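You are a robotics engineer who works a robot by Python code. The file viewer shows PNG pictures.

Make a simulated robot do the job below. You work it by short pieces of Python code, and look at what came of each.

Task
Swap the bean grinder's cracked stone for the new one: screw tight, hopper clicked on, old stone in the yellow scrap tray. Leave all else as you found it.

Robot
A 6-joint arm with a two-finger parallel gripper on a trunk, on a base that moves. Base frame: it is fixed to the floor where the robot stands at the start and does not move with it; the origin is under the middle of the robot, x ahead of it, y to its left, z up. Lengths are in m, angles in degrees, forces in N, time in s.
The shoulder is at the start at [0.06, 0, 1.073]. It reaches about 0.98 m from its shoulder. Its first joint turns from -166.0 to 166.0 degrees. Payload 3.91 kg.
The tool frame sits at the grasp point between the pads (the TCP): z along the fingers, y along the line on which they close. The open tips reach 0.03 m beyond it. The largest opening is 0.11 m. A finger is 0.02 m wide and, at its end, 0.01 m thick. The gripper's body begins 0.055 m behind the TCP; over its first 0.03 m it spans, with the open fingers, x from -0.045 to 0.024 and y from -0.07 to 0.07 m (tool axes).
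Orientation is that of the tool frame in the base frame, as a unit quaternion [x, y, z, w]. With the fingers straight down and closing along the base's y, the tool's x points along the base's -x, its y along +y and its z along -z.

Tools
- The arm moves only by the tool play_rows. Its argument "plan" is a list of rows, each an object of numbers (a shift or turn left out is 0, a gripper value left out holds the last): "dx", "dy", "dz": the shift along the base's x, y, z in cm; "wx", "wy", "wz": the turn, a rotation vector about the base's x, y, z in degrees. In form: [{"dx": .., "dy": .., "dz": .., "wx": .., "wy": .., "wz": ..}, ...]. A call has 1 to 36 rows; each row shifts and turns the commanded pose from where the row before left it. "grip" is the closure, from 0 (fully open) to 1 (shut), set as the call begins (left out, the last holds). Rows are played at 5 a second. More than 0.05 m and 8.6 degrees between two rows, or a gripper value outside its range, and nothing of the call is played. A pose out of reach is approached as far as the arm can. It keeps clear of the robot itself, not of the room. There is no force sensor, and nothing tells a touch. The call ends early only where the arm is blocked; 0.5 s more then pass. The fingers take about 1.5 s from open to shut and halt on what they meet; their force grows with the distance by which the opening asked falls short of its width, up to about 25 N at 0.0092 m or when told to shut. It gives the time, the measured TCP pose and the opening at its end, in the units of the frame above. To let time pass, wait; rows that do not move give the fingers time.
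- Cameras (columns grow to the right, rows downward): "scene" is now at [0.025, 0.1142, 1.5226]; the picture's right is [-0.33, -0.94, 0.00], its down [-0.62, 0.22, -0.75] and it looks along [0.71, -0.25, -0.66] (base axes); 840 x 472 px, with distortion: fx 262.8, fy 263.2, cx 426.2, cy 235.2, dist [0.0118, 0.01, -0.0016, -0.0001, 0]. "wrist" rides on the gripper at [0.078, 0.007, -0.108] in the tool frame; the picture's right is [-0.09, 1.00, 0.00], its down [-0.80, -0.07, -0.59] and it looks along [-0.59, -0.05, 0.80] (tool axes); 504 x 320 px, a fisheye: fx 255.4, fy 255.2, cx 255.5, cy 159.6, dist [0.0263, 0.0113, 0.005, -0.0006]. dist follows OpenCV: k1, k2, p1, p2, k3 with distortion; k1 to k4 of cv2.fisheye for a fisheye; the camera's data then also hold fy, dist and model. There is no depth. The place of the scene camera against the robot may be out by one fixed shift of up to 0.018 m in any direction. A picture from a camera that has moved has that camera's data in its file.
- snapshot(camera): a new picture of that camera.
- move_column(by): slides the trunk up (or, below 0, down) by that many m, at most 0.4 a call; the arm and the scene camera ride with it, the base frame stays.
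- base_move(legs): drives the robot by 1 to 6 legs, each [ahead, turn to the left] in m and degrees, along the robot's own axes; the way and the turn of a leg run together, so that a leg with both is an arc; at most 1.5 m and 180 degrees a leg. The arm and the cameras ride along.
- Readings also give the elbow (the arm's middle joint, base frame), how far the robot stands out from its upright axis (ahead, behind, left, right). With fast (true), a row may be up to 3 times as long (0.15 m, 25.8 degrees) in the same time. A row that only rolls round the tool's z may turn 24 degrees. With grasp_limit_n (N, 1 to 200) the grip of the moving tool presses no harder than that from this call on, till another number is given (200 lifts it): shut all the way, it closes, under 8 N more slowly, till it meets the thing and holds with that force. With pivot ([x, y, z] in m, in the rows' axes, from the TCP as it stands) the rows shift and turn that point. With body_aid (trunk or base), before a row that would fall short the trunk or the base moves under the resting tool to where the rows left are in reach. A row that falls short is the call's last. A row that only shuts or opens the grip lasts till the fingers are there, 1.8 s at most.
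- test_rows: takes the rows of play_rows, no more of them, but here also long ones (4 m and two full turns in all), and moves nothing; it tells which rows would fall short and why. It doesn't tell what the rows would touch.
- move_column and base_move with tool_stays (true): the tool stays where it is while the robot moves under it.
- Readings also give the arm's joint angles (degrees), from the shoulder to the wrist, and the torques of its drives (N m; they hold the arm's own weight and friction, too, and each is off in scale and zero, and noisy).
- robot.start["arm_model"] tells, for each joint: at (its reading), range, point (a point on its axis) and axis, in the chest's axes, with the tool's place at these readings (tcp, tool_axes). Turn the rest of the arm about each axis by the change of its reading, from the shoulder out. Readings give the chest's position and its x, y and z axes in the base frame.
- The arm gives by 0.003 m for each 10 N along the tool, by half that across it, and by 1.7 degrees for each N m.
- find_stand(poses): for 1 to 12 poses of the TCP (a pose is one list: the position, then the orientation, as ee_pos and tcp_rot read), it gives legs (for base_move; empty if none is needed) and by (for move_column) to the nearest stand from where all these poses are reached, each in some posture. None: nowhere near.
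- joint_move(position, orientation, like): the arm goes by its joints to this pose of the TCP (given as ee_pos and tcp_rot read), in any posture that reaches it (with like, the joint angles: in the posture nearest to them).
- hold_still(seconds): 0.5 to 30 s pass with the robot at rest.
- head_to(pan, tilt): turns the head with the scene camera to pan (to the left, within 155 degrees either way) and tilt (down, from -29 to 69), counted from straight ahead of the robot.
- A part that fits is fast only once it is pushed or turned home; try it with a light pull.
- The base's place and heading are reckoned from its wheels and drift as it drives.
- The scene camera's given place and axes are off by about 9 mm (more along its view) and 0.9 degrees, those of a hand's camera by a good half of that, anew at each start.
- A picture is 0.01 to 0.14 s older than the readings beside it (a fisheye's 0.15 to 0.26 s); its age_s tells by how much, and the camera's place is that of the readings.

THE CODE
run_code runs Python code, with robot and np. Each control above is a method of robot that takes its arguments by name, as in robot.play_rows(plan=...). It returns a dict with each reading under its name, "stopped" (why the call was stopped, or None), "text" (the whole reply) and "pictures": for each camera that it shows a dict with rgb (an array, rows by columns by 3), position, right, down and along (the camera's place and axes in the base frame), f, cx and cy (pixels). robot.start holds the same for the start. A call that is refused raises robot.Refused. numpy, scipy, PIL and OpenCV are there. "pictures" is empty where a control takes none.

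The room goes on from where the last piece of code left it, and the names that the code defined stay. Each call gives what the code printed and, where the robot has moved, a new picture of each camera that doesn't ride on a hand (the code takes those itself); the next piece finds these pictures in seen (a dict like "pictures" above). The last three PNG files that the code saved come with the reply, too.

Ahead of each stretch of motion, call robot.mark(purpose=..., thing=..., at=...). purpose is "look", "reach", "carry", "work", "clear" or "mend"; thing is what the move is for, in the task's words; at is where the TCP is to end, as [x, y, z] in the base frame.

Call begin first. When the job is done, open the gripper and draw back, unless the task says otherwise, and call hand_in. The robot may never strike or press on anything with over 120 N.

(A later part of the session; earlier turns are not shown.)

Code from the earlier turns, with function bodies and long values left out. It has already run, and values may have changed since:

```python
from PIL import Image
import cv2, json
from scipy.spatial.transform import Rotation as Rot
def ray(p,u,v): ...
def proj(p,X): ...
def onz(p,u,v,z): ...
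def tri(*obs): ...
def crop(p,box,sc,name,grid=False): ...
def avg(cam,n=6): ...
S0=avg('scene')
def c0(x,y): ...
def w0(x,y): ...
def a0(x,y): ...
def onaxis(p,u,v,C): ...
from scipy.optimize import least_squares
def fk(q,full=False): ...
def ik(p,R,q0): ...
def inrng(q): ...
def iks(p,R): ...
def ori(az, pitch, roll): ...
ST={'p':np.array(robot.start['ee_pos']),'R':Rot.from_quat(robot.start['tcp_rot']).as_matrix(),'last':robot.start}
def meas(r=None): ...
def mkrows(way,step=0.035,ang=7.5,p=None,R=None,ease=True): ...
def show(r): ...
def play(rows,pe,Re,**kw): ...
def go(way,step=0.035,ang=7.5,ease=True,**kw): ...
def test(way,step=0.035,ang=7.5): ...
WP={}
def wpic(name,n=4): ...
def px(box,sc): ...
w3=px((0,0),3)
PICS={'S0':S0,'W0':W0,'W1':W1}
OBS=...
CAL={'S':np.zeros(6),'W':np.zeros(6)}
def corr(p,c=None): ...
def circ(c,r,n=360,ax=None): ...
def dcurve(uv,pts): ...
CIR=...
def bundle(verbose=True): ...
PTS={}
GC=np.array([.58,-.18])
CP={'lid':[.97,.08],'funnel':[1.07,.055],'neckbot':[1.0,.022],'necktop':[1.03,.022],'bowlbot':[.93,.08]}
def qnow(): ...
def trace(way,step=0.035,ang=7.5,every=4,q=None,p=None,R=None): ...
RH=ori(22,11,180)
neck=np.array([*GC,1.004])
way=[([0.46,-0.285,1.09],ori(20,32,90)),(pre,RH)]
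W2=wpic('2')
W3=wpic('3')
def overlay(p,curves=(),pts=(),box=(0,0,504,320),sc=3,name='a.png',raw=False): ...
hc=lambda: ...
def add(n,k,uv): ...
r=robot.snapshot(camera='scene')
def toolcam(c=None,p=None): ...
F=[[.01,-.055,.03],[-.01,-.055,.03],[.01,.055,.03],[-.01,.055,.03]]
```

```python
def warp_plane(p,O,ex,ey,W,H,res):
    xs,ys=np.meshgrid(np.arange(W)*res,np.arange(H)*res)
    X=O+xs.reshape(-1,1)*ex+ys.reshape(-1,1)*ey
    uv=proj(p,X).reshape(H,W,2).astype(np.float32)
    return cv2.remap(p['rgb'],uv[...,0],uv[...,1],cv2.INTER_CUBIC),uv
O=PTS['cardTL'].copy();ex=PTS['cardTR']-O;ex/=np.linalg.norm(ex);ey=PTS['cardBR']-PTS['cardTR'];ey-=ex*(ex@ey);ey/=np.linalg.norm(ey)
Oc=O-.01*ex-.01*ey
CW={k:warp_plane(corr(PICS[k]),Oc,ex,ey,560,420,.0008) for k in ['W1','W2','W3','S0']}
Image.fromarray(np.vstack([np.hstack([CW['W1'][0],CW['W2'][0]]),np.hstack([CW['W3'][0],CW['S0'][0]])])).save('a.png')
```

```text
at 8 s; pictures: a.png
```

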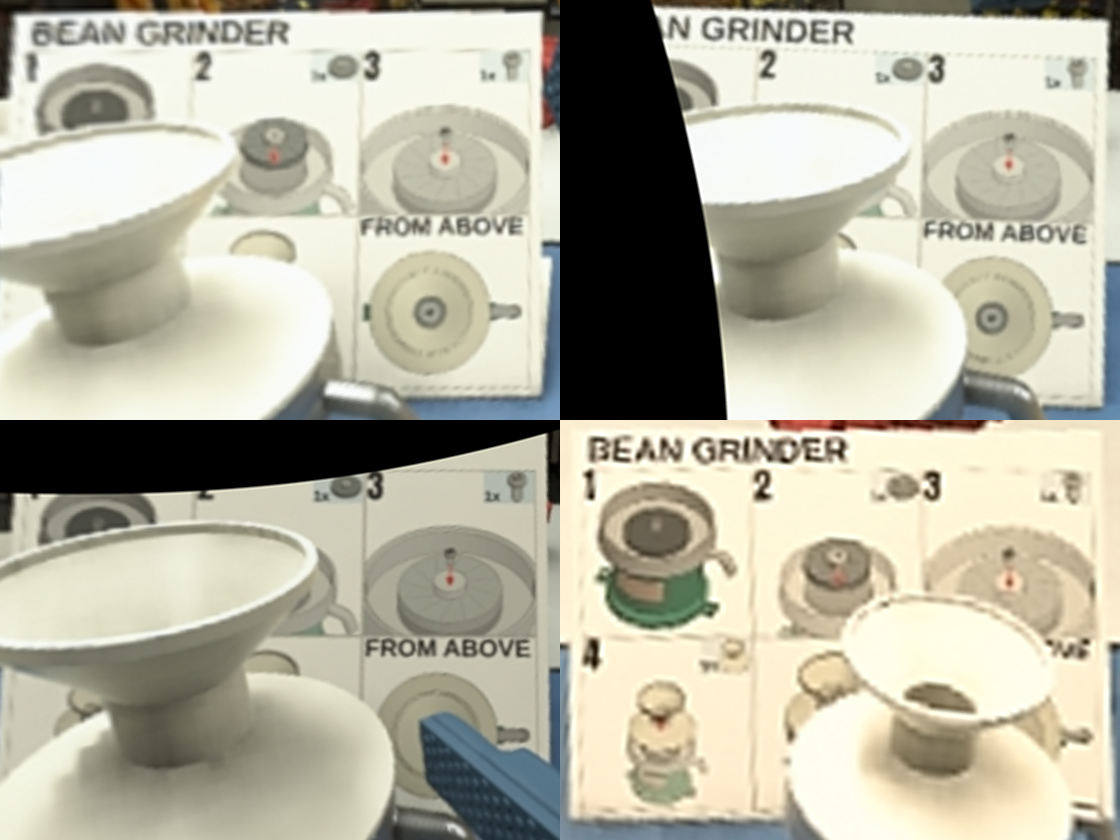

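```python
def match(CWs,ref,c,hw,hh,ks,name,sr=14):
    g=lambda k:cv2.GaussianBlur(cv2.cvtColor(CWs[k][0],cv2.COLOR_RGB2GRAY).astype(np.float32),(0,0),1.5)
    x,y=c;T=g(ref)[y-hh:y+hh+1,x-hw:x+hw+1]
    def at(k,x,y): return tuple(cv2.getRectSubPix(np.ascontiguousarray(CWs[k][1][...,i]),(1,1),(float(x),float(y)))[0,0] for i in (0,1))
    out=[(ref,at(ref,x,y))]
    for k in ks:
        I=np.pad(g(k),sr,mode='edge')[y-hh:y+hh+1+2*sr,x-hw:x+hw+1+2*sr]
        m=cv2.matchTemplate(I,T,cv2.TM_CCOEFF_NORMED); j,i=np.unravel_index(m.argmax(),m.shape)
        if 0<i<2*sr and 0<j<2*sr and m.max()>.7:
            di=.5*(m[j,i-1]-m[j,i+1])/(m[j,i-1]-2*m[j,i]+m[j,i+1]);dj=.5*(m[j-1,i]-m[j+1,i])/(m[j-1,i]-2*m[j,i]+m[j+1,i])
            out.append((k,at(k,x+i+di-sr,y+j+dj-sr))); print(name,k,round(i+di-sr,1),round(j+dj-sr,1),round(float(m.max()),2),end=' | ')
    print(); OBS[name]=out
for n in ['arr3','scr3','p6','arr2']: OBS.pop(n,None)
match(CW,'W1',(445,148),22,28,['W2','W3','S0'],'arr3')
match(CW,'W1',(358,70),28,16,['W2','W3','S0'],'n3')
match(CW,'W1',(503,68),25,18,['W2','W3','S0'],'ic3')
match(CW,'W1',(203,68),14,16,['W2','S0'],'n2')
match(CW,'W1',(250,33),40,14,['W2','S0'],'der')
match(CW,'W1',(70,33),40,14,['S0'],'bean')
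match(CW,'W1',(392,226),30,12,['W2','W3'],'from')
match(CW,'W1',(500,226),25,12,['W2','W3'],'ove')
match(CW,'W1',(430,312),22,22,['W2'],'p6')
match(CW,'W1',(510,312),16,14,['W2','W3'],'p6s')
match(CW,'W1',(274,140),30,26,['S0'],'arr2')
FTIP=[([.01,-.0551],(167.6,133.8)),([-.01,-.0551],(175.6,160)),([.01,.0551],(357.3,119.7)),([-.01,.0551],(353.3,146.8))]
INT=np.zeros(4); SLK={}
def corr(p,c=None,it=None,sl=None):
    w=p['model']=='fisheye'
    if c is None: c=CAL['W' if w else 'S']
    if sl is None: sl=p.get('slack',np.zeros(6))
    c=c+sl
    R=np.stack([p['right'],p['down'],p['along']],1); U,_,V=np.linalg.svd(R); R=U@V
    q=dict(p); q['position']=np.array(p['position'])+R@c[:3]; R=R@Rot.from_rotvec(c[3:]).as_matrix()
    q['right'],q['down'],q['along']=R.T
    if w:
        it=INT if it is None else it
        q['f']=p['f']*(1+it[0]);q['fy']=p['fy']*(1+it[0]);q['cx']=p['cx']+it[1]*255;q['cy']=p['cy']+it[2]*255;q['dist']=np.array(p['dist'])+[it[3],0,0,0]
    return q
ws=[PICS[k] for k in ['W0','W1','W2','W3']]
TC=dict(W3); TC['position']=np.mean([p['R'].T@(p['position']-p['tcp']) for p in ws],0)
for k in('right','down','along'): TC[k]=np.mean([p['R'].T@p[k] for p in ws],0)
def bundle(sint=(.01,.01,.01,.01),sslk=(.0003,.05),fing=True,verbose=True,quiet=False):
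    names=list(OBS); cn=list(CIR); wk=[k for k in PICS if k[0]=='W']
    X0=[tri(*[(corr(PICS[k]),*uv) for k,uv in OBS[n]])[0] for n in names]
    x0=np.r_[CAL['S'],CAL['W'],np.ravel(X0),GC,np.ravel([CP[c] for c in cn]),INT,.028,np.zeros(6*len(wk))]
    o=12+3*len(names);o2=o+2+2*len(cn)
    def f(x,det=False):
        it=x[o2:o2+4];sl=x[o2+5:].reshape(-1,6)
        P={k:corr(p,x[:6] if k[0]=='S' else x[6:12],it,sl[wk.index(k)] if k in wk else None) for k,p in PICS.items()}
        res=[x[:3]/.012,x[3:6]/np.radians(.7),x[6:9]/.0035,x[9:12]/np.radians(.4),it/np.array(sint),[(x[o2+4]-.029)/.003],sl[:,:3].ravel()/sslk[0],sl[:,3:].ravel()/np.radians(sslk[1])];lab=[]
        for i,n in enumerate(names):
            for k,uv in OBS[n]:
                e=proj(P[k],x[12+3*i:15+3*i])[0]-uv; res.append(e/.5); lab.append((n,k,e.round(1)))
        g=x[o:o+2]
        for i,c in enumerate(cn):
            z,r=x[o+2+2*i:o+4+2*i]
            for k,pts in CIR[c]:
                e=dcurve(proj(P[k],circ([*g,z],r,90)),pts); res.append(e/1.2); lab.append((c,k,e.round(1)))
        if 'necktop' in cn: res.append([(x[o+3+2*cn.index('necktop')]-x[o+3+2*cn.index('neckbot')])/.0003])
        e=(proj(corr(TC,x[6:12],it),[[*a,x[o2+4]] for a,b in FTIP])-[b for a,b in FTIP]).ravel(); lab.append(('tips','',e.round(1)))
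        if fing: res.append(e/.8)
        return lab if det else np.concatenate(res)
    r=least_squares(f,x0,x_scale=.01,loss='soft_l1',max_nfev=25)
    x=r.x; sd=np.sqrt(np.diag(np.linalg.inv(r.jac.T@r.jac)))
    CAL['S'],CAL['W']=x[:6],x[6:12]; INT[:]=x[o2:o2+4]
    print('cost',round(r.cost,1),'S',x[:3],np.degrees(x[3:6]),'W',x[6:9],np.degrees(x[9:12]),'sdW',sd[6:9],np.degrees(sd[9:12]),'INT',INT,sd[o2:o2+4],'tipz',x[o2+4])
    for k,s in zip(wk,x[o2+5:].reshape(-1,6)): PICS[k]['slack']=s; print(k,(s[:3]*1000).round(1),np.degrees(s[3:]).round(2),end='; ')
    print()
    for i,n in enumerate(names):
        PTS[n]=x[12+3*i:15+3*i]
        if not quiet: print(n,PTS[n],sd[12+3*i:15+3*i])
    GC[:]=x[o:o+2]; print('GC',GC,sd[o:o+2])
    for i,c in enumerate(cn): CP[c]=x[o+2+2*i:o+4+2*i]; print(c,CP[c],end='; ')
    print()
    if verbose:
        for l in f(x,True):
            if np.abs(l[2]).max()>1 or l[0]=='tips': print(l)
bundle(sint=(1e-5,)*4,sslk=(.001,.3),quiet=True)
bundle(sint=(.03,.03,.03,.03),quiet=False)
```

```text
arr3 W2 4.1 5.8 0.98 | arr3 W3 4.9 0.9 0.98 | arr3 S0 4.0 2.3 0.94 | 
n3 W2 4.6 2.5 0.99 | n3 W3 3.6 1.2 0.86 | n3 S0 0.6 0.6 0.97 | 
ic3 W2 5.3 7.6 0.99 | ic3 W3 4.7 0.8 0.98 | ic3 S0 0.7 1.8 0.94 | 
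n2 W2 4.4 -2.3 0.98 | n2 S0 -0.7 -1.1 0.91 | 
der W2 5.0 -0.7 0.94 | der S0 -2.2 -1.7 0.79 | 
bean S0 -3.9 -3.4 0.81 | 
from W2 2.5 4.4 0.91 | from W3 4.8 1.4 0.93 | 
ove W2 3.5 8.2 0.94 | ove W3 6.5 2.4 0.94 | 
p6 W2 1.7 6.0 0.99 | 
p6s W2 2.3 9.0 0.99 | p6s W3 7.8 3.0 0.92 | 
arr2 S0 2.8 0.2 0.98 | 
cost 38.5 S [-0.0098 -0.0097  0.0085] [-0.1471 -0.4878 -0.3395] W [-0.0045 -0.005   0.0084] [ 0.4009 -0.03   -0.0116] sdW [0.0005 0.0013 0.0018] [0.206  0.1724 0.2229] INT [-0. -0.  0.  0.] [0. 0. 0. 0.] tipz 0.026960233962012258
W0 [ 0.   0.2 -0.1] [-0.14  0.03  0.06]; W1 [ 0.5 -0.5 -1.5] [ 0.5  -0.08  0.5 ]; W2 [-0.1  0.3  0.3] [ 0.1   0.52 -1.4 ]; W3 [ 0.2 -0.8  0.4] [ 0.08 -0.04  0.02]; 
GC [ 0.6178 -0.18  ] [0.0037 0.0019]
lid [0.9492 0.0883]; funnel [1.0506 0.062 ]; neckbot [0.9784 0.0272]; necktop [1.0075 0.0272]; bowlbot [0.9108 0.0866]; 
('trayNL', 'S0', array([-0.1, -1.2]))
('lid', 'W1', array([ 0.2,  0.2, -0.2, -0.1, -0.1, -0.2, -1.3, -0.1,  1.1,  0.7,  1.1,
        0.4]))
('lid', 'W3', array([ 0.1, -2.3, -0.8,  1.6,  1.8, -0.2, -0.6, -0.2,  0.1, -0.8, -0.4]))
('lid', 'W2', array([ 0.4,  0.3, -1.6, -0.4,  1.9]))
('funnel', 'W1', array([ 0.5, -1.1, -0.7, -0.3, -0.5,  0.1,  0.4, -0.1]))
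('neckbot', 'W3', array([ 1.2, -0.3,  0.5,  1.1, -0. ]))
('bowlbot', 'W1', array([-0.8, -0.6,  1.1,  1.4, -0.1, -0.2]))
('bowlbot', 'W0', array([ 0.2, -0.9, -1.1,  0.3]))
('bowlbot', 'W2', array([ 0. ,  0.1, -1.5]))
('tips', '', array([-0.1, -0.5,  0.5,  0.7, -0.3, -0.8, -0.3,  1.1]))
cost 84.3 S [-0.0104 -0.0071  0.0082] [-0.0069 -0.4209 -0.2953] W [-0.0047 -0.0059  0.0117] [ 0.6912 -0.2679  0.078 ] sdW [0.0004 0.0009 0.0019] [0.3148 0.3468 0.1423] INT [-0.0133 -0.0046 -0.0051  0.0054] [0.0058 0.0067 0.0053 0.0041] tipz 0.02837465167303428
W0 [ 0.   0.1 -0. ] [-0.03 -0.    0.01]; W1 [ 0.  -0.3 -0.3] [ 0.42 -0.02  0.35]; W2 [0.  0.3 0.1] [-0.04  0.34 -1.14]; W3 [-0.2 -0.2  0.2] [ 0.01 -0.07 -0.01]; 
block [ 0.4901 -0.3018  0.8091] [0.0023 0.001  0.0045]
footR [ 0.6113 -0.2631  0.8001] [0.0035 0.0009 0.0047]
newhole [0.6161 0.0087 0.827 ] [0.003  0.0035 0.0035]
dtip [ 0.7827 -0.666   0.808 ] [0.0098 0.0071 0.0083]
cardTL [0.8986 0.0115 1.0697] [0.0058 0.0035 0.0024]
cardTR [ 0.847  -0.4024  1.0669] [0.0058 0.0017 0.0018]
cardBR [ 0.7047 -0.3816  0.8002] [0.0049 0.0013 0.0049]
trayFL [ 0.7007 -0.4815  0.8343] [0.0039 0.0023 0.004 ]
trayFR [ 0.6079 -0.6239  0.845 ] [0.0099 0.0104 0.0123]
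trayNL [ 0.5805 -0.4107  0.8313] [0.0039 0.0017 0.005 ]
dneck [ 0.8035 -0.5672  0.8175] [0.0063 0.0044 0.0052]
tabFL [0.5217 0.3809 0.8074] [0.0027 0.0071 0.0037]
arr3 [ 0.805  -0.3201  0.9711] [0.0049 0.0009 0.0021]
n3 [ 0.8441 -0.2557  1.0259] [0.0053 0.0009 0.0016]
ic3 [ 0.829  -0.3694  1.0262] [0.0053 0.0013 0.0017]
n2 [ 0.8618 -0.1343  1.029 ] [0.0055 0.002  0.0019]
der [ 0.8706 -0.1721  1.0532] [0.0056 0.0017 0.0017]
bean [ 0.8907 -0.0296  1.054 ] [0.0057 0.0031 0.0021]
from [ 0.7831 -0.2754  0.9171] [0.0059 0.0008 0.0033]
ove [ 0.7698 -0.359   0.917 ] [0.0052 0.0012 0.003 ]
p6 [ 0.7482 -0.3007  0.8574] [0.0057 0.0009 0.0043]
p6s [ 0.738  -0.3624  0.8586] [0.0051 0.0013 0.0041]
arr2 [ 0.8272 -0.1872  0.9777] [0.0052 0.0017 0.0023]
GC [ 0.6178 -0.1797] [0.0026 0.0013]
lid [0.9491 0.0884]; funnel [1.0506 0.0622]; neckbot [0.9786 0.0274]; necktop [1.0074 0.0274]; bowlbot [0.9107 0.0867]; 
('lid', 'S0', array([-0.5,  0.1,  0.4,  0.3,  0.2, -0.6,  0.2,  1.1, -0.9]))
('lid', 'W1', array([ 0.3,  0.4, -0.1, -0.1, -0.2, -0.4, -1.5, -0.2,  1. ,  0.6,  1.1,
        0.3]))
('lid', 'W3', array([ 0.5, -2.1, -0.7,  1.6,  1.7, -0.3, -0.7, -0.3,  0.1, -0.5, -0.1]))
('lid', 'W2', array([-0. , -0. , -1.8, -0.7,  1.6]))
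('funnel', 'W1', array([ 0.6, -1.1, -0.7, -0.3, -0.6,  0.2,  0.4, -0.1]))
('funnel', 'W2', array([-0.2,  1.1, -0.2, -1. , -0.4]))
('neckbot', 'W3', array([ 1.3, -0.2,  0.6,  1.1, -0.2]))
('bowlbot', 'W1', array([-0.6, -0.6,  1. ,  1.3, -0.3, -0.4]))
('bowlbot', 'W2', array([-0.4, -0.2, -1.7]))
('tips', '', array([-0.1, -0.4,  0.6,  0.8, -0.1, -1.1, -0.1,  0.9]))
at 8 s; pictures: none, as the robot has not moved
```

```python
def flow(A,B,mask=None):
    a=cv2.cvtColor(A,cv2.COLOR_RGB2GRAY);b=cv2.cvtColor(B,cv2.COLOR_RGB2GRAY)
    m=np.zeros_like(a);m[:200]=255
    p=cv2.goodFeaturesToTrack(a,100,.05,8,mask=m);q,s,e=cv2.calcOpticalFlowPyrLK(a,b,p,None)
    d=(q-p)[s[:,0]>0,0]; return np.median(d,0),np.percentile(np.linalg.norm(d,axis=1),[50,90])
A=avg('wrist',4); print(flow(W3['rgb'],A['rgb']),A['age_s'],A['position'],A['right'])
r=robot.hold_still(seconds=0.5); ST['last']=r; show(r)
B=avg('wrist',4); print(flow(W3['rgb'],B['rgb']),B['age_s'],B['position'],B['right'],W3['right'])
```

```text
(array([0.0123, 0.    ], dtype=float32), array([0.097, 0.209])) 0.228 [ 0.4014 -0.2748  1.1274] [ 0.3559 -0.9305 -0.0863]
t 8.1 stop None pos [ 0.4834 -0.2344  1.0305] err mm [-0.6 -0.4 -0.2] rot err [-0.03  0.07 -0.05] gap 0.1102 
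   q [52.5, 29.2, 0.0, 130.7, 100.9, 74.4, 20.1] tau [-0.94, -17.68, 0.44, -5.75, 0.35, 1.03, -0.39]
(array([-0.0681,  0.004 ], dtype=float32), array([0.5446, 1.1687])) 0.238 [ 0.4018 -0.2749  1.1271] [ 0.3557 -0.9304 -0.0877] [ 0.3559 -0.9305 -0.0863]
at 8 s; pictures: scene
```

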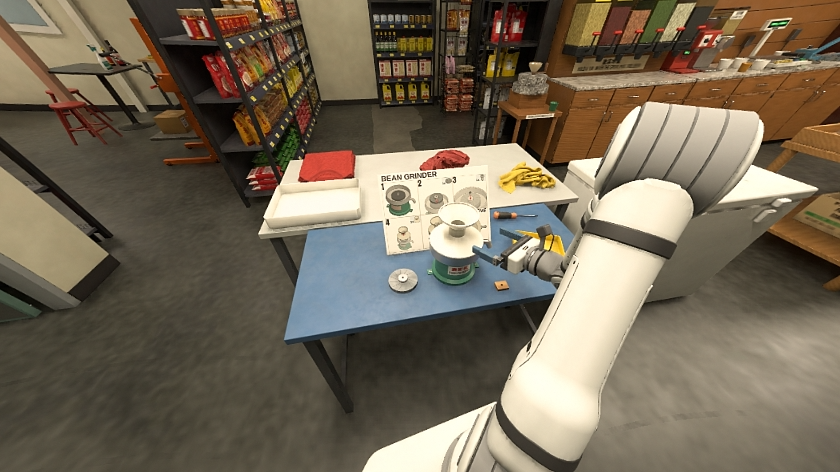

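```python
def wpic(name,n=4,hold=True):
    if hold: ST['last']=robot.hold_still(seconds=0.5)
    p=avg('wrist',n); p['tcp'],p['R']=meas(); WP[name]=p; return p
def track(k0,pnew,k1):
    a=cv2.cvtColor(PICS[k0]['rgb'],cv2.COLOR_RGB2GRAY);b=cv2.cvtColor(pnew['rgb'],cv2.COLOR_RGB2GRAY)
    m=np.zeros_like(a);m[:115]=255;m[115:215,185:345]=255;m[115:190,430:]=255
    p=cv2.goodFeaturesToTrack(a,150,.02,6,mask=m);q,s,e=cv2.calcOpticalFlowPyrLK(a,b,p,None)
    M,_=cv2.estimateAffine2D(p,q); T=lambda uv:tuple(M@np.r_[uv,1])
    for n in OBS: OBS[n]=[(k1,T(uv)) if k==k0 else (k,uv) for k,uv in OBS[n]]
    for n in CIR: CIR[n]=[(k1,[T(uv) for uv in pts]) if k==k0 else (k,pts) for k,pts in CIR[n]]
    PICS.pop(k0);PICS[k1]=pnew; print(M)
B['tcp'],B['R']=meas(); track('W3',B,'W3'); W3=B
neck=np.array([*GC,0.993])
go([(neck-RH[:,2]*0.07,RH)],step=.025)
W4=wpic('4'); overlay(W4,hc(),PTS.values(),name='a.png')
```

```text
[[ 1.0004  0.0026 -0.4499]
 [-0.0036  1.0025  0.9909]]
t 9.4 stop None pos [ 0.5567 -0.2068  1.0068] err mm [ 2.6 -1.3  0.4] rot err [-0.01  0.07  0.11] gap 0.1102 
   q [42.2, 34.6, 0.0, 125.7, 111.0, 71.1, 18.6] tau [-0.5, -19.47, 0.17, -5.55, 0.47, 1.06, -0.4]
at 10 s; pictures: scene, a.png
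```

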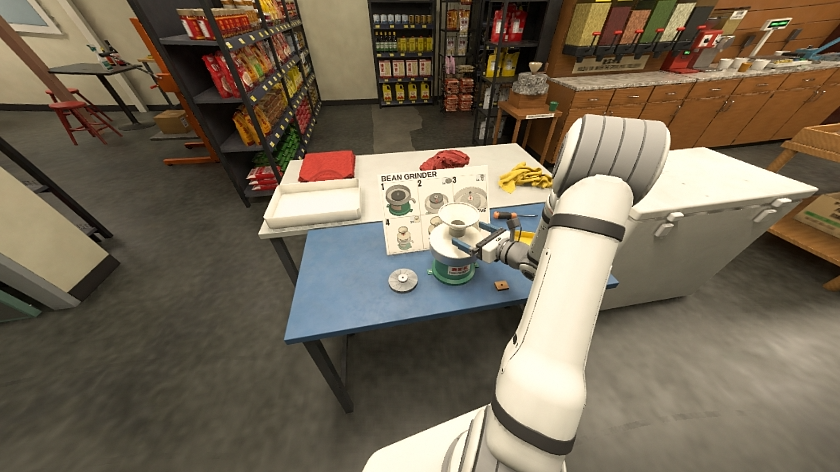

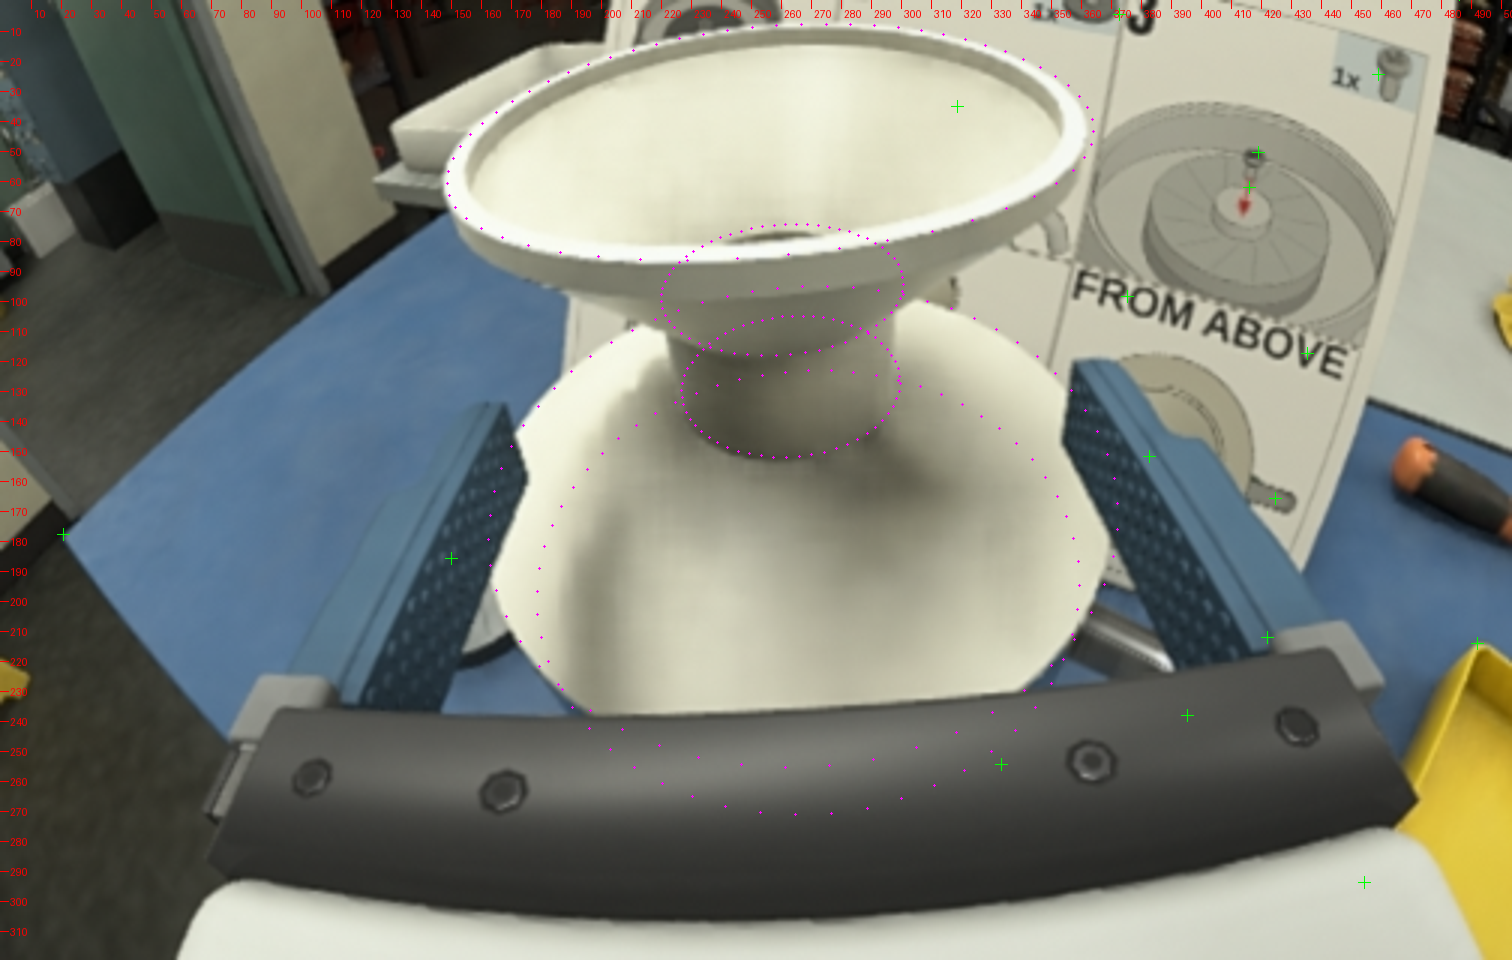

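```python
PICS['W4']=W4
CW={k:warp_plane(corr(PICS[k]),Oc,ex,ey,560,420,.0008) for k in ['W3','W4']}
def extend(name,CWs,ref,k,hw,hh):
    uv=dict(OBS[name])[ref]; d=np.linalg.norm(CWs[ref][1]-np.array(uv,np.float32),axis=2); y,x=np.unravel_index(d.argmin(),d.shape)
    match(CWs,ref,(x,y),hw,hh,[k],'_t'); o=dict(OBS.pop('_t'))
    if k in o: add(name,k,tuple(np.array(o[k])+np.array(uv)-np.array(o[ref])))
for n,a,b in [('arr3',22,28),('ic3',25,18),('from',30,12),('ove',25,12),('p6s',14,12)]: extend(n,CW,'W3','W4',a,b)
add('tabFL','W4',w3(64,537)); add('trayFL','W4',w3(1480,645))
CIR['funnel'].append(('W4',[w3(*x) for x in [(445,185),(490,118),(620,55),(800,24),(960,38),(1060,85),(1089,130),(1050,182),(900,238),(700,262),(540,250),(465,220)]]))
CIR['neckbot'].append(('W4',[w3(*x) for x in [(682,405),(720,446),(780,460),(840,449),(885,420)]]))
CIR['necktop'].append(('W4',[w3(*x) for x in [(690,343),(760,357),(830,349)]]))
CIR['lid'].append(('W4',[w3(*x) for x in [(540,402),(620,339),(960,312),(1040,368),(1105,580),(1060,660),(500,610),(560,685)]]))
import inspect
SLW={'W1':5,'W2':10}
def bundle(sint=(.002,.002,.002,.002),sslk=(.0003,.07),fing=True,verbose=True,quiet=True):
    names=list(OBS); cn=list(CIR); wk=[k for k in PICS if k[0]=='W']; sw=np.array([SLW.get(k,1) for k in wk])[:,None]
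    X0=[tri(*[(corr(PICS[k]),*uv) for k,uv in OBS[n]])[0] for n in names]
    x0=np.r_[CAL['S'],CAL['W'],np.ravel(X0),GC,np.ravel([CP[c] for c in cn]),INT,.028,np.ravel([PICS[k].get('slack',np.zeros(6)) for k in wk])]
    o=12+3*len(names);o2=o+2+2*len(cn)
    byk={k:[(i,uv) for i,n in enumerate(names) for kk,uv in OBS[n] if kk==k] for k in PICS}
    def f(x,det=False):
        it=x[o2:o2+4];sl=x[o2+5:].reshape(-1,6)
        P={k:corr(p,x[:6] if k[0]=='S' else x[6:12],it,sl[wk.index(k)] if k in wk else None) for k,p in PICS.items()}
        res=[x[:3]/.012,x[3:6]/np.radians(.7),x[6:9]/.005,x[9:12]/np.radians(.4),it/np.array(sint),[(x[o2+4]-.029)/.003],(sl[:,:3]/sw).ravel()/sslk[0],(sl[:,3:]/sw).ravel()/np.radians(sslk[1])];lab=[]
        XX=x[12:o].reshape(-1,3)
        for k,l in byk.items():
            if not l: continue
            e=proj(P[k],XX[[i for i,_ in l]])-np.array([uv for _,uv in l]); res.append(e.ravel()/.5)
            if det: lab+=[(names[i],k,ee.round(1)) for (i,_),ee in zip(l,e)]
        g=x[o:o+2]
        for i,c in enumerate(cn):
            z,r=x[o+2+2*i:o+4+2*i]
            for k,pts in CIR[c]:
                e=dcurve(proj(P[k],circ([*g,z],r,90)),pts); res.append(e/1.2); lab.append((c,k,e.round(1)))
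        if 'necktop' in cn: res.append([(x[o+3+2*cn.index('necktop')]-x[o+3+2*cn.index('neckbot')])/.0003])
        e=(proj(corr(TC,x[6:12],it,np.zeros(6)),[[*a,x[o2+4]] for a,b in FTIP])-[b for a,b in FTIP]).ravel(); lab.append(('tips','',e.round(1)))
        if fing: res.append(e/.8)
        return lab if det else np.concatenate(res)
    r=least_squares(f,x0,x_scale=.01,loss='soft_l1',max_nfev=25)
    x=r.x; sd=np.sqrt(np.diag(np.linalg.inv(r.jac.T@r.jac)))
    CAL['S'],CAL['W']=x[:6],x[6:12]; INT[:]=x[o2:o2+4]
    print('cost',round(r.cost,1),'S',x[:3],np.degrees(x[3:6]),'W',x[6:9],np.degrees(x[9:12]),'sdW',sd[6:9],np.degrees(sd[9:12]),'INT',INT,'tipz',x[o2+4])
    for k,s in zip(wk,x[o2+5:].reshape(-1,6)): PICS[k]['slack']=s; print(k,(s[:3]*1000).round(1),np.degrees(s[3:]).round(2),end='; ')
    print()
    for i,n in enumerate(names):
        PTS[n]=x[12+3*i:15+3*i]
        if quiet is False or (quiet is not True and n in quiet): print(n,PTS[n],sd[12+3*i:15+3*i])
    GC[:]=x[o:o+2]; print('GC',GC,sd[o:o+2])
    for i,c in enumerate(cn): CP[c]=x[o+2+2*i:o+4+2*i]; print(c,CP[c],end='; ')
    print()
    if verbose:
        for l in f(x,True):
            if np.abs(l[2]).max()>1.5 or l[0]=='tips': print(l)
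TC.pop('slack',None)
bundle(quiet=['block','footR','cardBR','tabFL','newhole','dtip','dneck'])
show(ST['last'])
```

```text
_t W4 0.3 0.4 0.98 | 
_t W4 -0.6 0.1 0.99 | 
_t W4 0.7 1.0 0.96 | 
_t W4 1.6 1.0 0.97 | 
_t W4 3.7 2.1 0.97 | 
cost 37.5 S [-0.0072 -0.0095  0.008 ] [-0.234  -0.5462 -0.5205] W [-0.0043 -0.0047  0.0083] [ 0.4126 -0.1102  0.0125] sdW [0.0004 0.001  0.0014] [0.1692 0.1429 0.1815] INT [-0.0015 -0.0004  0.0002  0.0002] tipz 0.026531284139806086
W0 [ 0.  0. -0.] [-0.01  0.01 -0.01]; W1 [ 0.9 -1.  -2.4] [0.54 0.01 0.36]; W2 [-1.   1.5 -0.1] [ 0.18  0.57 -1.6 ]; W3 [-0.1 -0.1 -0.1] [ 0.01 -0.   -0.  ]; W4 [0.1 0.1 0.1] [ 0.   -0.    0.01]; 
block [ 0.4882 -0.3035  0.813 ] [0.0021 0.001  0.0038]
footR [ 0.6065 -0.2646  0.8054] [0.0032 0.0009 0.0043]
newhole [0.6143 0.0076 0.8266] [0.0028 0.0029 0.0031]
dtip [ 0.7804 -0.6639  0.8089] [0.0093 0.0064 0.0078]
cardBR [ 0.7004 -0.3813  0.8042] [0.0047 0.0012 0.0047]
dneck [ 0.8033 -0.5661  0.818 ] [0.0064 0.0041 0.0051]
tabFL [0.5211 0.381  0.8035] [0.0027 0.0059 0.0032]
GC [ 0.615  -0.1807] [0.0023 0.001 ]
lid [0.9497 0.0879]; funnel [1.0509 0.0615]; neckbot [0.9789 0.0272]; necktop [1.0078 0.0272]; bowlbot [0.9115 0.0863]; 
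('lid', 'W3', array([-0.1, -2.5, -0.9,  1.5,  1.8, -0.2, -0.5, -0.1,  0.1, -1. , -0.7]))
('lid', 'W2', array([ 0.4,  0.3, -1.4, -0.1,  2.1]))
('lid', 'W4', array([ 0.3, -0.3,  0.5, -1.7, -0. ,  0.9,  0.5, -1.2]))
('tips', '', array([-0.2, -0.4,  0.5,  0.7, -0.4, -0.8, -0.3,  1.1]))
t 9.9 stop None pos [ 0.5564 -0.207   1.0068] err mm [ 2.3 -1.5  0.4] rot err [-0.03  0.07 -0.05] gap 0.1102 
   q [42.3, 34.6, 0.0, 125.8, 111.0, 71.1, 18.6] tau [-0.88, -19.63, -0.01, -5.64, 0.33, 1.09, -0.38]
at 10 s; pictures: none, as the robot has not moved
```

```python
def sync(): ST['p'],ST['R']=meas()
def grip(g,**kw):
    r=robot.play_rows(plan=[dict(dx=0)],grip=g,**kw); ST['last']=r; show(r); return r
sync()
neck=np.array([*GC,0.9933]); HG=neck-RH[:,2]*0.0125
robot.mark(purpose='reach',thing='hopper',at=HG.round(3).tolist())
go([(HG,RH)],step=.015,grip=0.3)
W5=wpic('5',hold=True); overlay(W5,hc(),name='a.png'); show(ST['last'])
```

```text
t 11.4 stop None pos [ 0.6021 -0.1831  0.9958] err mm [-1.5  2.2  0.1] rot err [-0.03  0.07 -0.05] gap 0.0771 
   q [36.1, 37.5, 0.0, 121.9, 116.7, 68.8, 18.7] tau [-0.96, -20.74, -0.22, -5.96, 0.5, 1.01, -0.38]
t 11.9 stop None pos [ 0.6023 -0.1834  0.9955] err mm [-1.3  1.9 -0.2] rot err [-0.03  0.07 -0.05] gap 0.0771 
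   q [36.1, 37.6, 0.0, 121.9, 116.7, 68.8, 18.6] tau [-1.12, -19.78, 0.06, -6.04, 0.34, 1.06, -0.34]
at 12 s; pictures: scene, a.png
```

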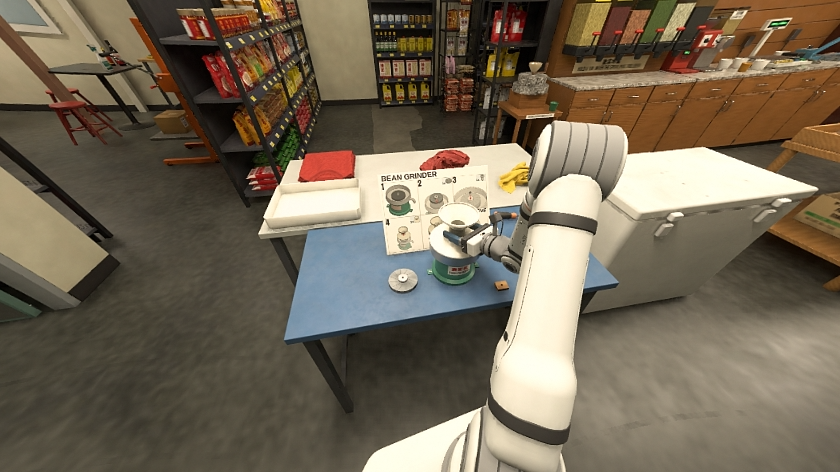

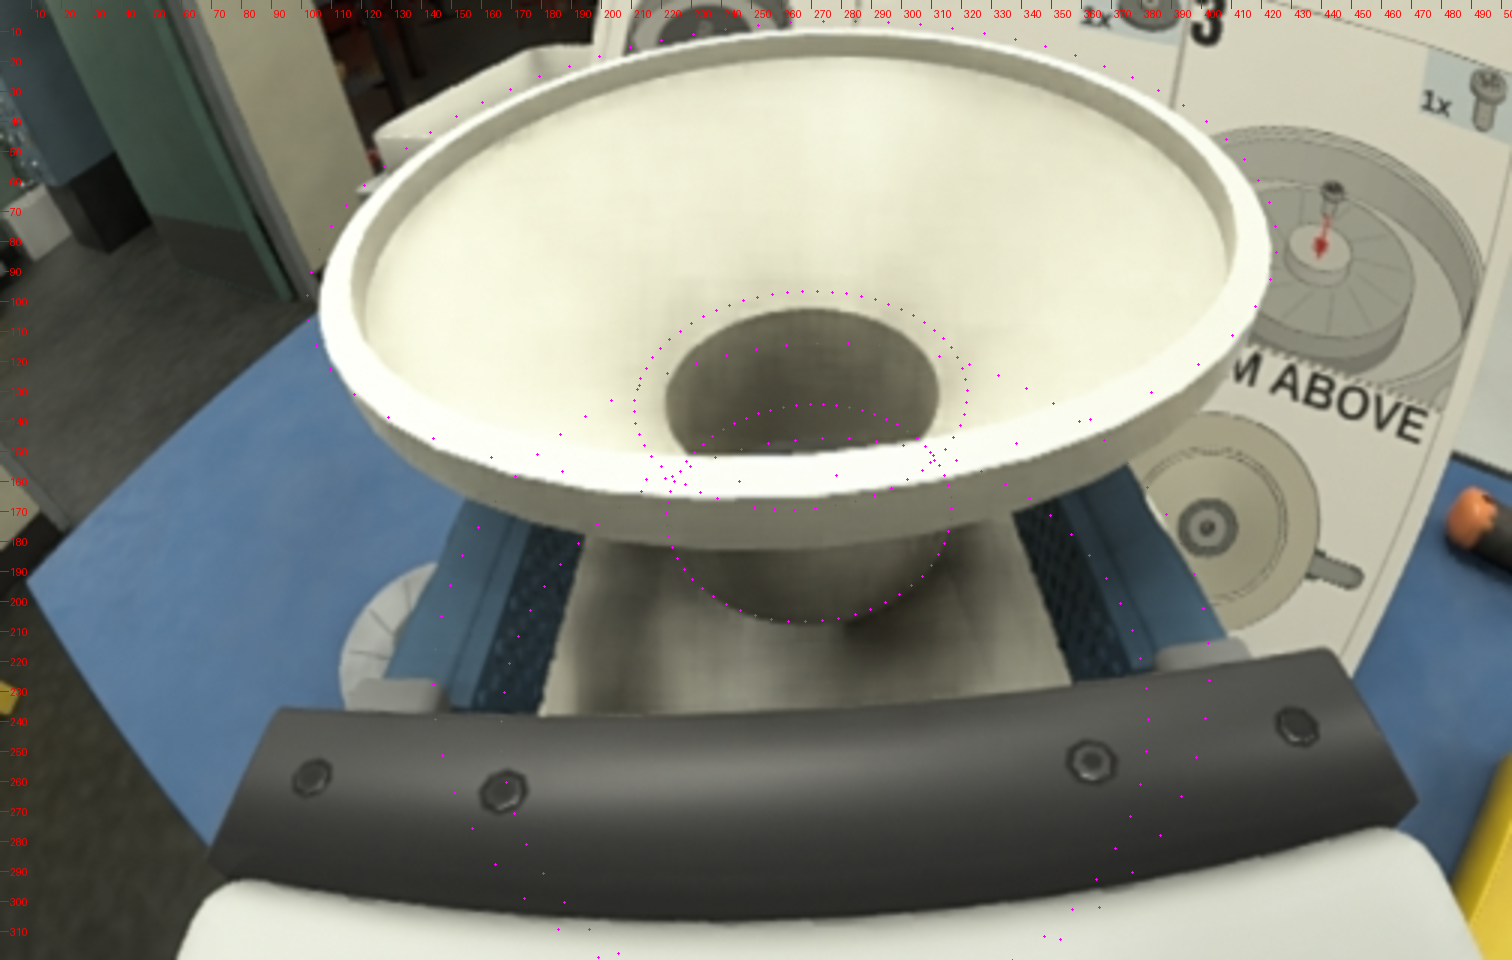

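```python
def camtcp(p):
    Rc=np.stack([p['right'],p['down'],p['along']],1);Rt=np.stack([TC['right'],TC['down'],TC['along']],1)
    R=Rot.from_matrix(Rc@Rt.T).as_matrix(); return p['position']-R@TC['position'],R
for k in ['3','4','5']: print(k,WP[k]['tcp'],camtcp(WP[k])[0])
print(fk(qnow())[0])
sync()
robot.mark(purpose='work',thing='hopper',at=(HG+[0,0,.05]).round(3).tolist())
go([(HG,RH)],grip=1.0)
grip(1.0)
W6=wpic('6'); HG_meas=meas(); print(HG_meas[0],camtcp(W6)[0])
overlay(W6,hc(),name='a.png')
```

```text
3 [ 0.483  -0.2344  1.0308] [ 0.4833 -0.234   1.0302]
4 [ 0.5564 -0.207   1.0068] [ 0.555  -0.2049  1.0064]
5 [ 0.6023 -0.1834  0.9955] [ 0.6011 -0.1835  0.9934]
[ 0.6012 -0.1836  0.9938]
t 12.9 stop None pos [ 0.6036 -0.1856  0.9958] err mm [ 0.  -0.3  0.1] rot err [ 0.   -0.09 -0.05] gap 0.0532 
   q [36.3, 37.7, 0.0, 121.4, 116.5, 68.7, 19.0] tau [-1.23, -19.96, 0.19, -5.91, 0.14, 0.81, -0.14]
t 13.2 stop None pos [ 0.6036 -0.1856  0.9958] err mm [ 0.  -0.3  0.1] rot err [ 0.   -0.09 -0.05] gap 0.0532 
   q [36.3, 37.7, 0.0, 121.4, 116.5, 68.7, 19.0] tau [-1.03, -20.27, 0.09, -5.65, 0.6, 0.62, -0.5]
[ 0.6036 -0.1856  0.9958] [ 0.6023 -0.1845  0.9945]
at 14 s; pictures: scene, a.png
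```

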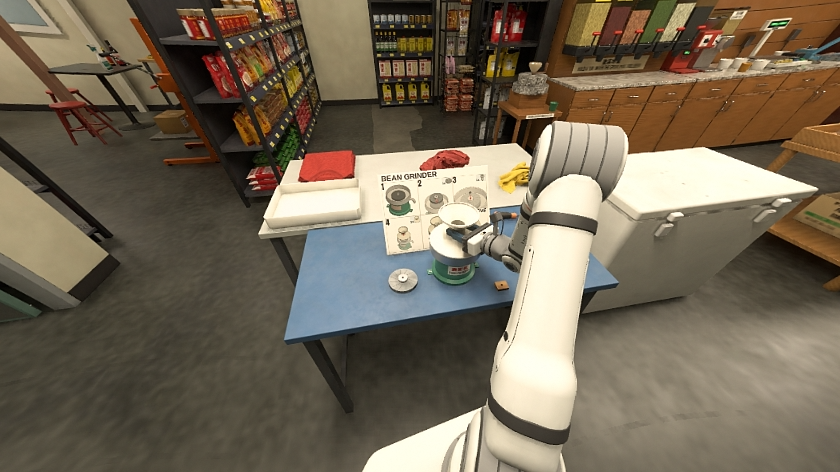

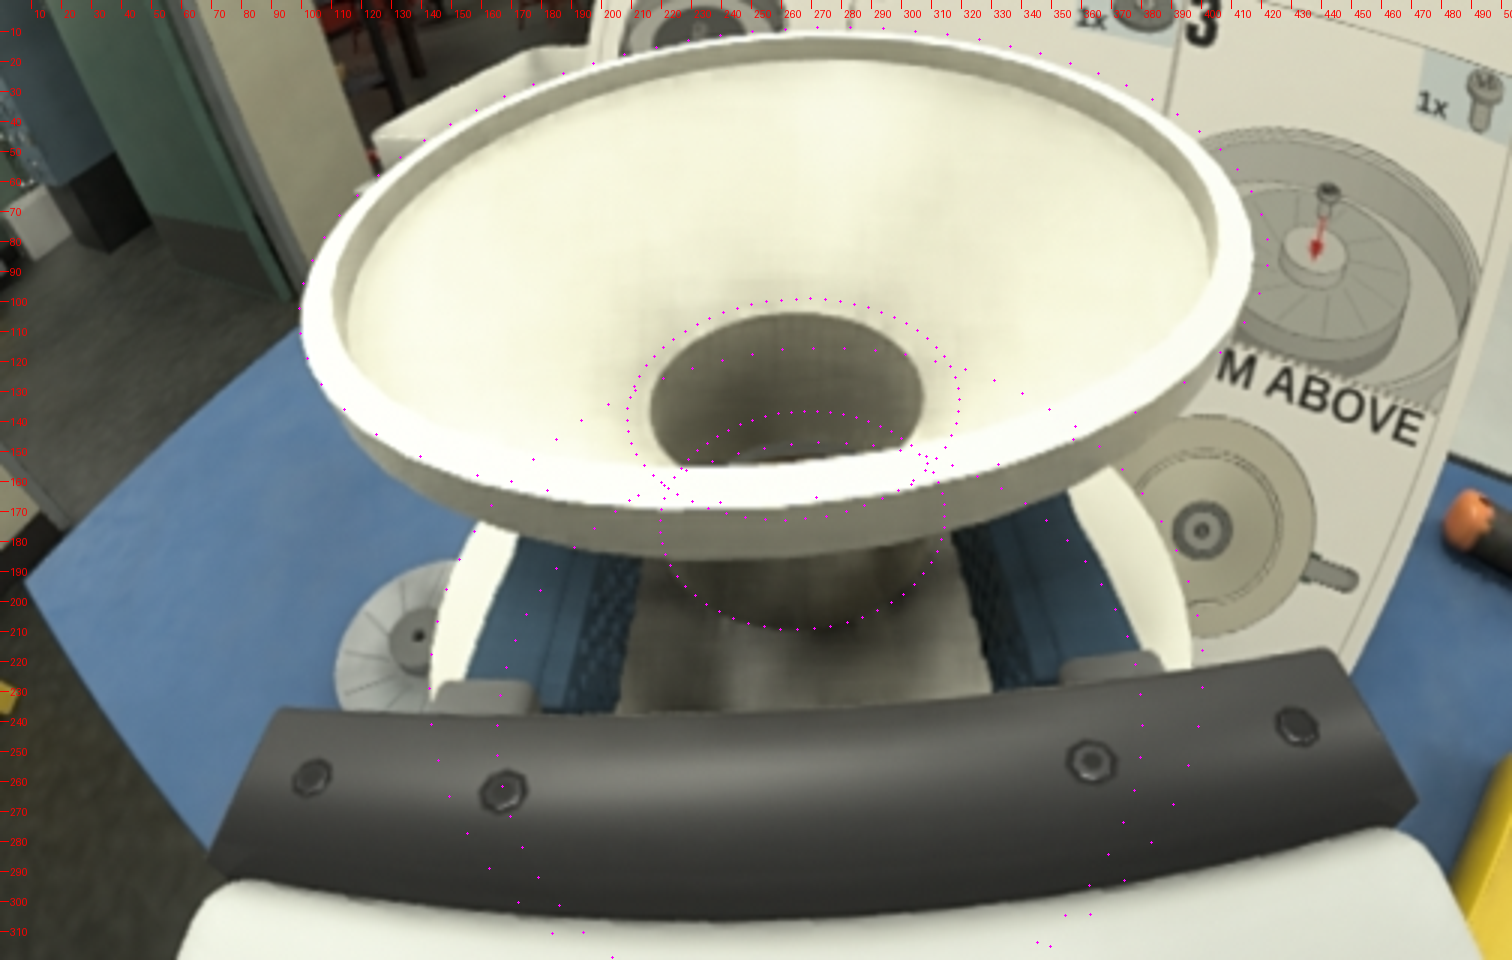

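```python
def cm():
    p=robot.snapshot(camera='wrist')['pictures']['wrist']; return camtcp(p)
def meas(r=None): return cm()
HGm=cm(); sync(); print(HGm[0])
r=go([(ST['p']+[0,0,.016],None,.003),(ST['p']+[0,0,.05],None,.012)],ease=False)
W7=wpic('7'); show(ST['last']); crop(W7,(0,0,504,320),2,'a.png'); crop(avg('scene',3),(380,160,560,300),6,'b.png')
```

```text
[ 0.6023 -0.1845  0.9945]
t 16.0 stop None pos [ 0.6028 -0.1852  1.0467] err mm [ 0.4 -0.7  2.3] rot err [ 0.   -0.04 -0.11] gap 0.0532 
   q [36.2, 31.1, 0.0, 121.6, 114.1, 65.9, 25.3] tau [-1.33, -20.22, 0.26, -7.72, 0.47, 1.32, -0.31]
t 16.5 stop None pos [ 0.6026 -0.185   1.0468] err mm [ 0.3 -0.6  2.4] rot err [-0.03 -0.07 -0.1 ] gap 0.0532 
   q [36.2, 31.1, 0.0, 121.6, 114.1, 65.9, 25.2] tau [-0.99, -19.84, -0.25, -7.26, 0.56, 1.33, -0.34]
at 16 s; pictures: scene, a.png, b.png
```

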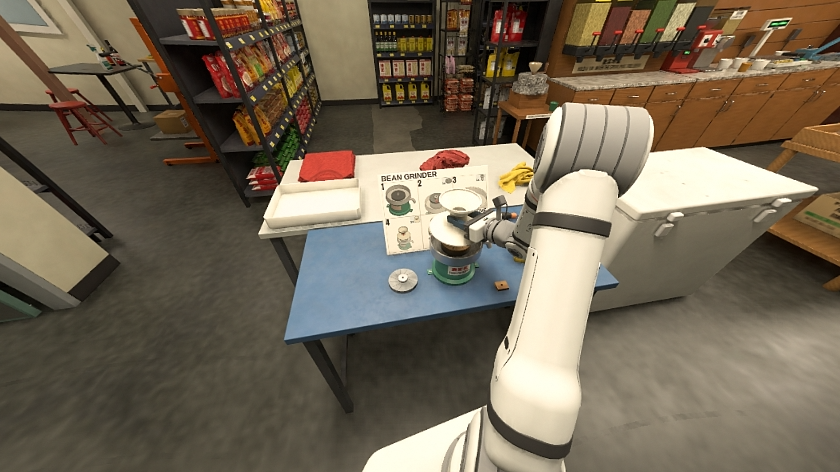

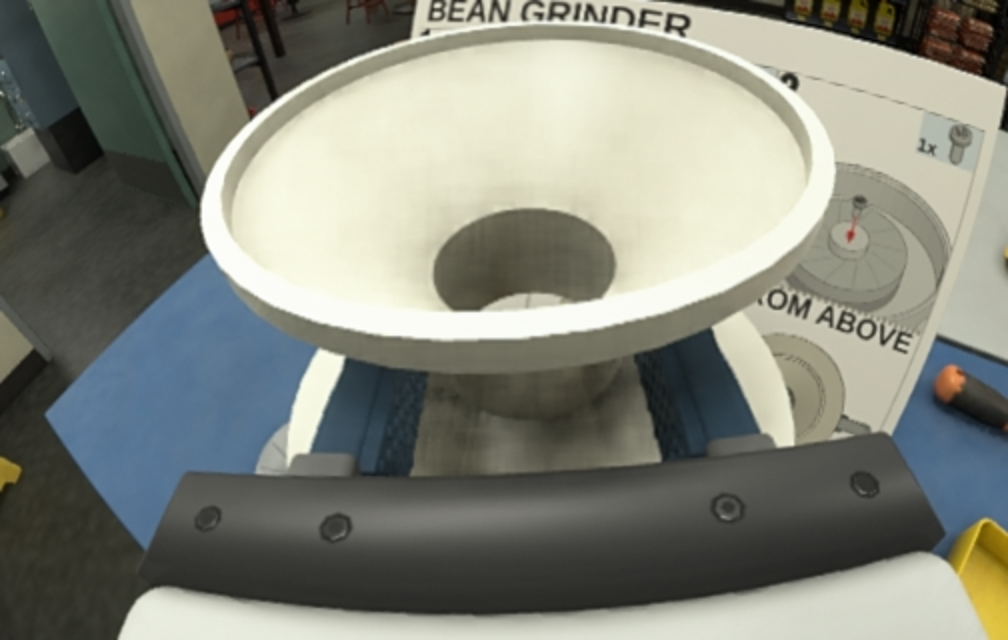

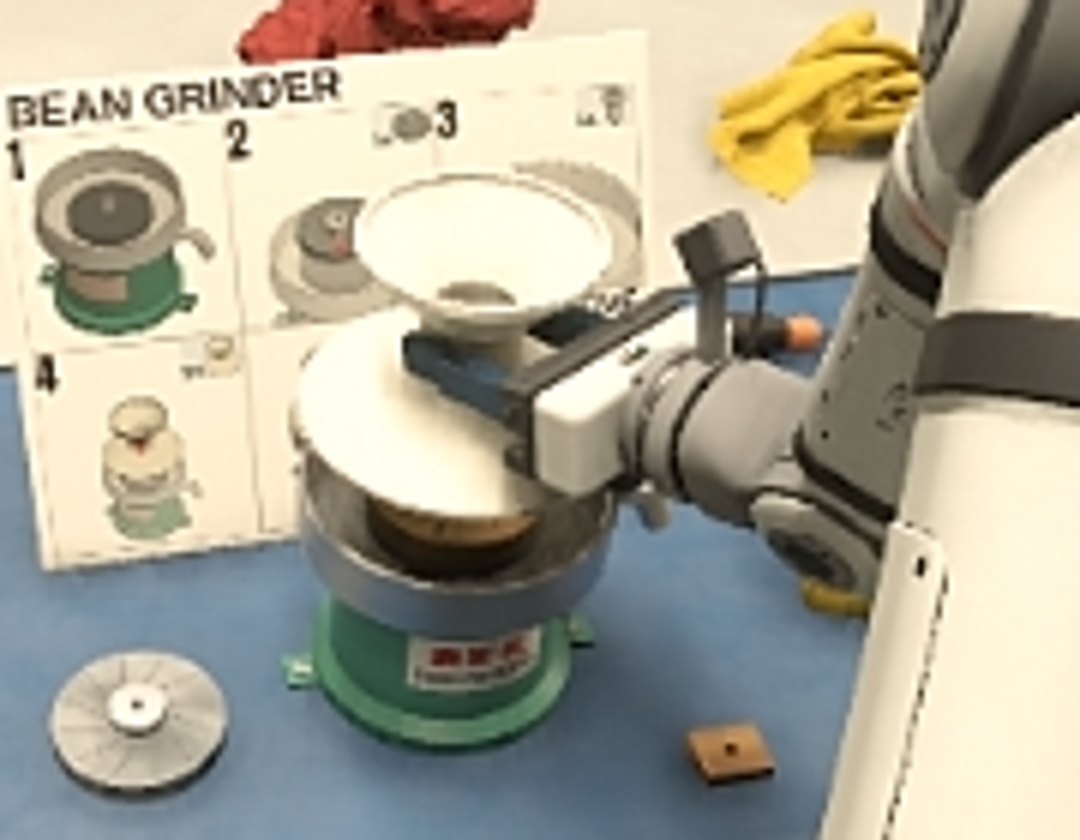

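```python
def Rz(a): return Rot.from_euler('z',a,degrees=True).as_matrix()
sync()
RPk=Rz(26)@HGm[1]; PK=np.array([.637,.20,.865])
way=[([.61,-.08,1.05],Rz(8)@HGm[1]),([.625,.08,1.02],Rz(19)@HGm[1]),([.635,.18,.95],Rz(25)@HGm[1]),([.637,.20,.90],RPk),(PK,RPk,.02)]
trace(way,step=.04)
robot.mark(purpose='carry',thing='hopper',at=[.637,.20,.85])
go(way,step=.04)
W8=wpic('8'); show(ST['last']); S1=avg('scene',6); crop(W8,(0,0,504,320),2,'a.png'); crop(S1,(290,170,510,320),6,'b.png',True)
```

```text
0 [ 0.604 -0.165  1.047] [ 34.  30. 123. 115.  66.  25.] True 0.0 cam [ 0.52  -0.201  1.145]
4 [ 0.617 -0.009  1.037] [ 17.  30. 127. 122.  66.  20.] True 0.0 cam [ 0.542 -0.061  1.134]
8 [0.631 0.136 0.981] [  1.  39. 124. 131.  67.  13.] True 0.0 cam [0.565 0.072 1.078]
12 [0.637 0.2   0.875] [ -7.  55. 116. 137.  72.   6.] True 0.0 cam [0.576 0.132 0.972]
13 [0.637 0.2   0.865] [ -7.  56. 115. 137.  73.   6.] True 0.0 cam [0.576 0.132 0.962]
t 19.8 stop None pos [0.6364 0.1999 0.8625] err mm [-0.6 -0.1 -2.5] rot err [0.09 0.06 0.23] gap 0.0532 
   q [-6.3, 56.5, 0.0, 115.2, 136.6, 73.0, 5.9] tau [-1.4, -25.1, 0.02, -4.51, 0.21, 1.35, -0.31]
t 20.3 stop None pos [0.6365 0.1999 0.8626] err mm [-0.5 -0.1 -2.4] rot err [0.08 0.08 0.22] gap 0.0532 
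   q [-6.3, 56.5, 0.0, 115.2, 136.6, 72.9, 5.9] tau [-1.15, -24.46, 0.14, -4.65, 0.2, 1.47, -0.39]
at 20 s; pictures: scene, a.png, b.png
```

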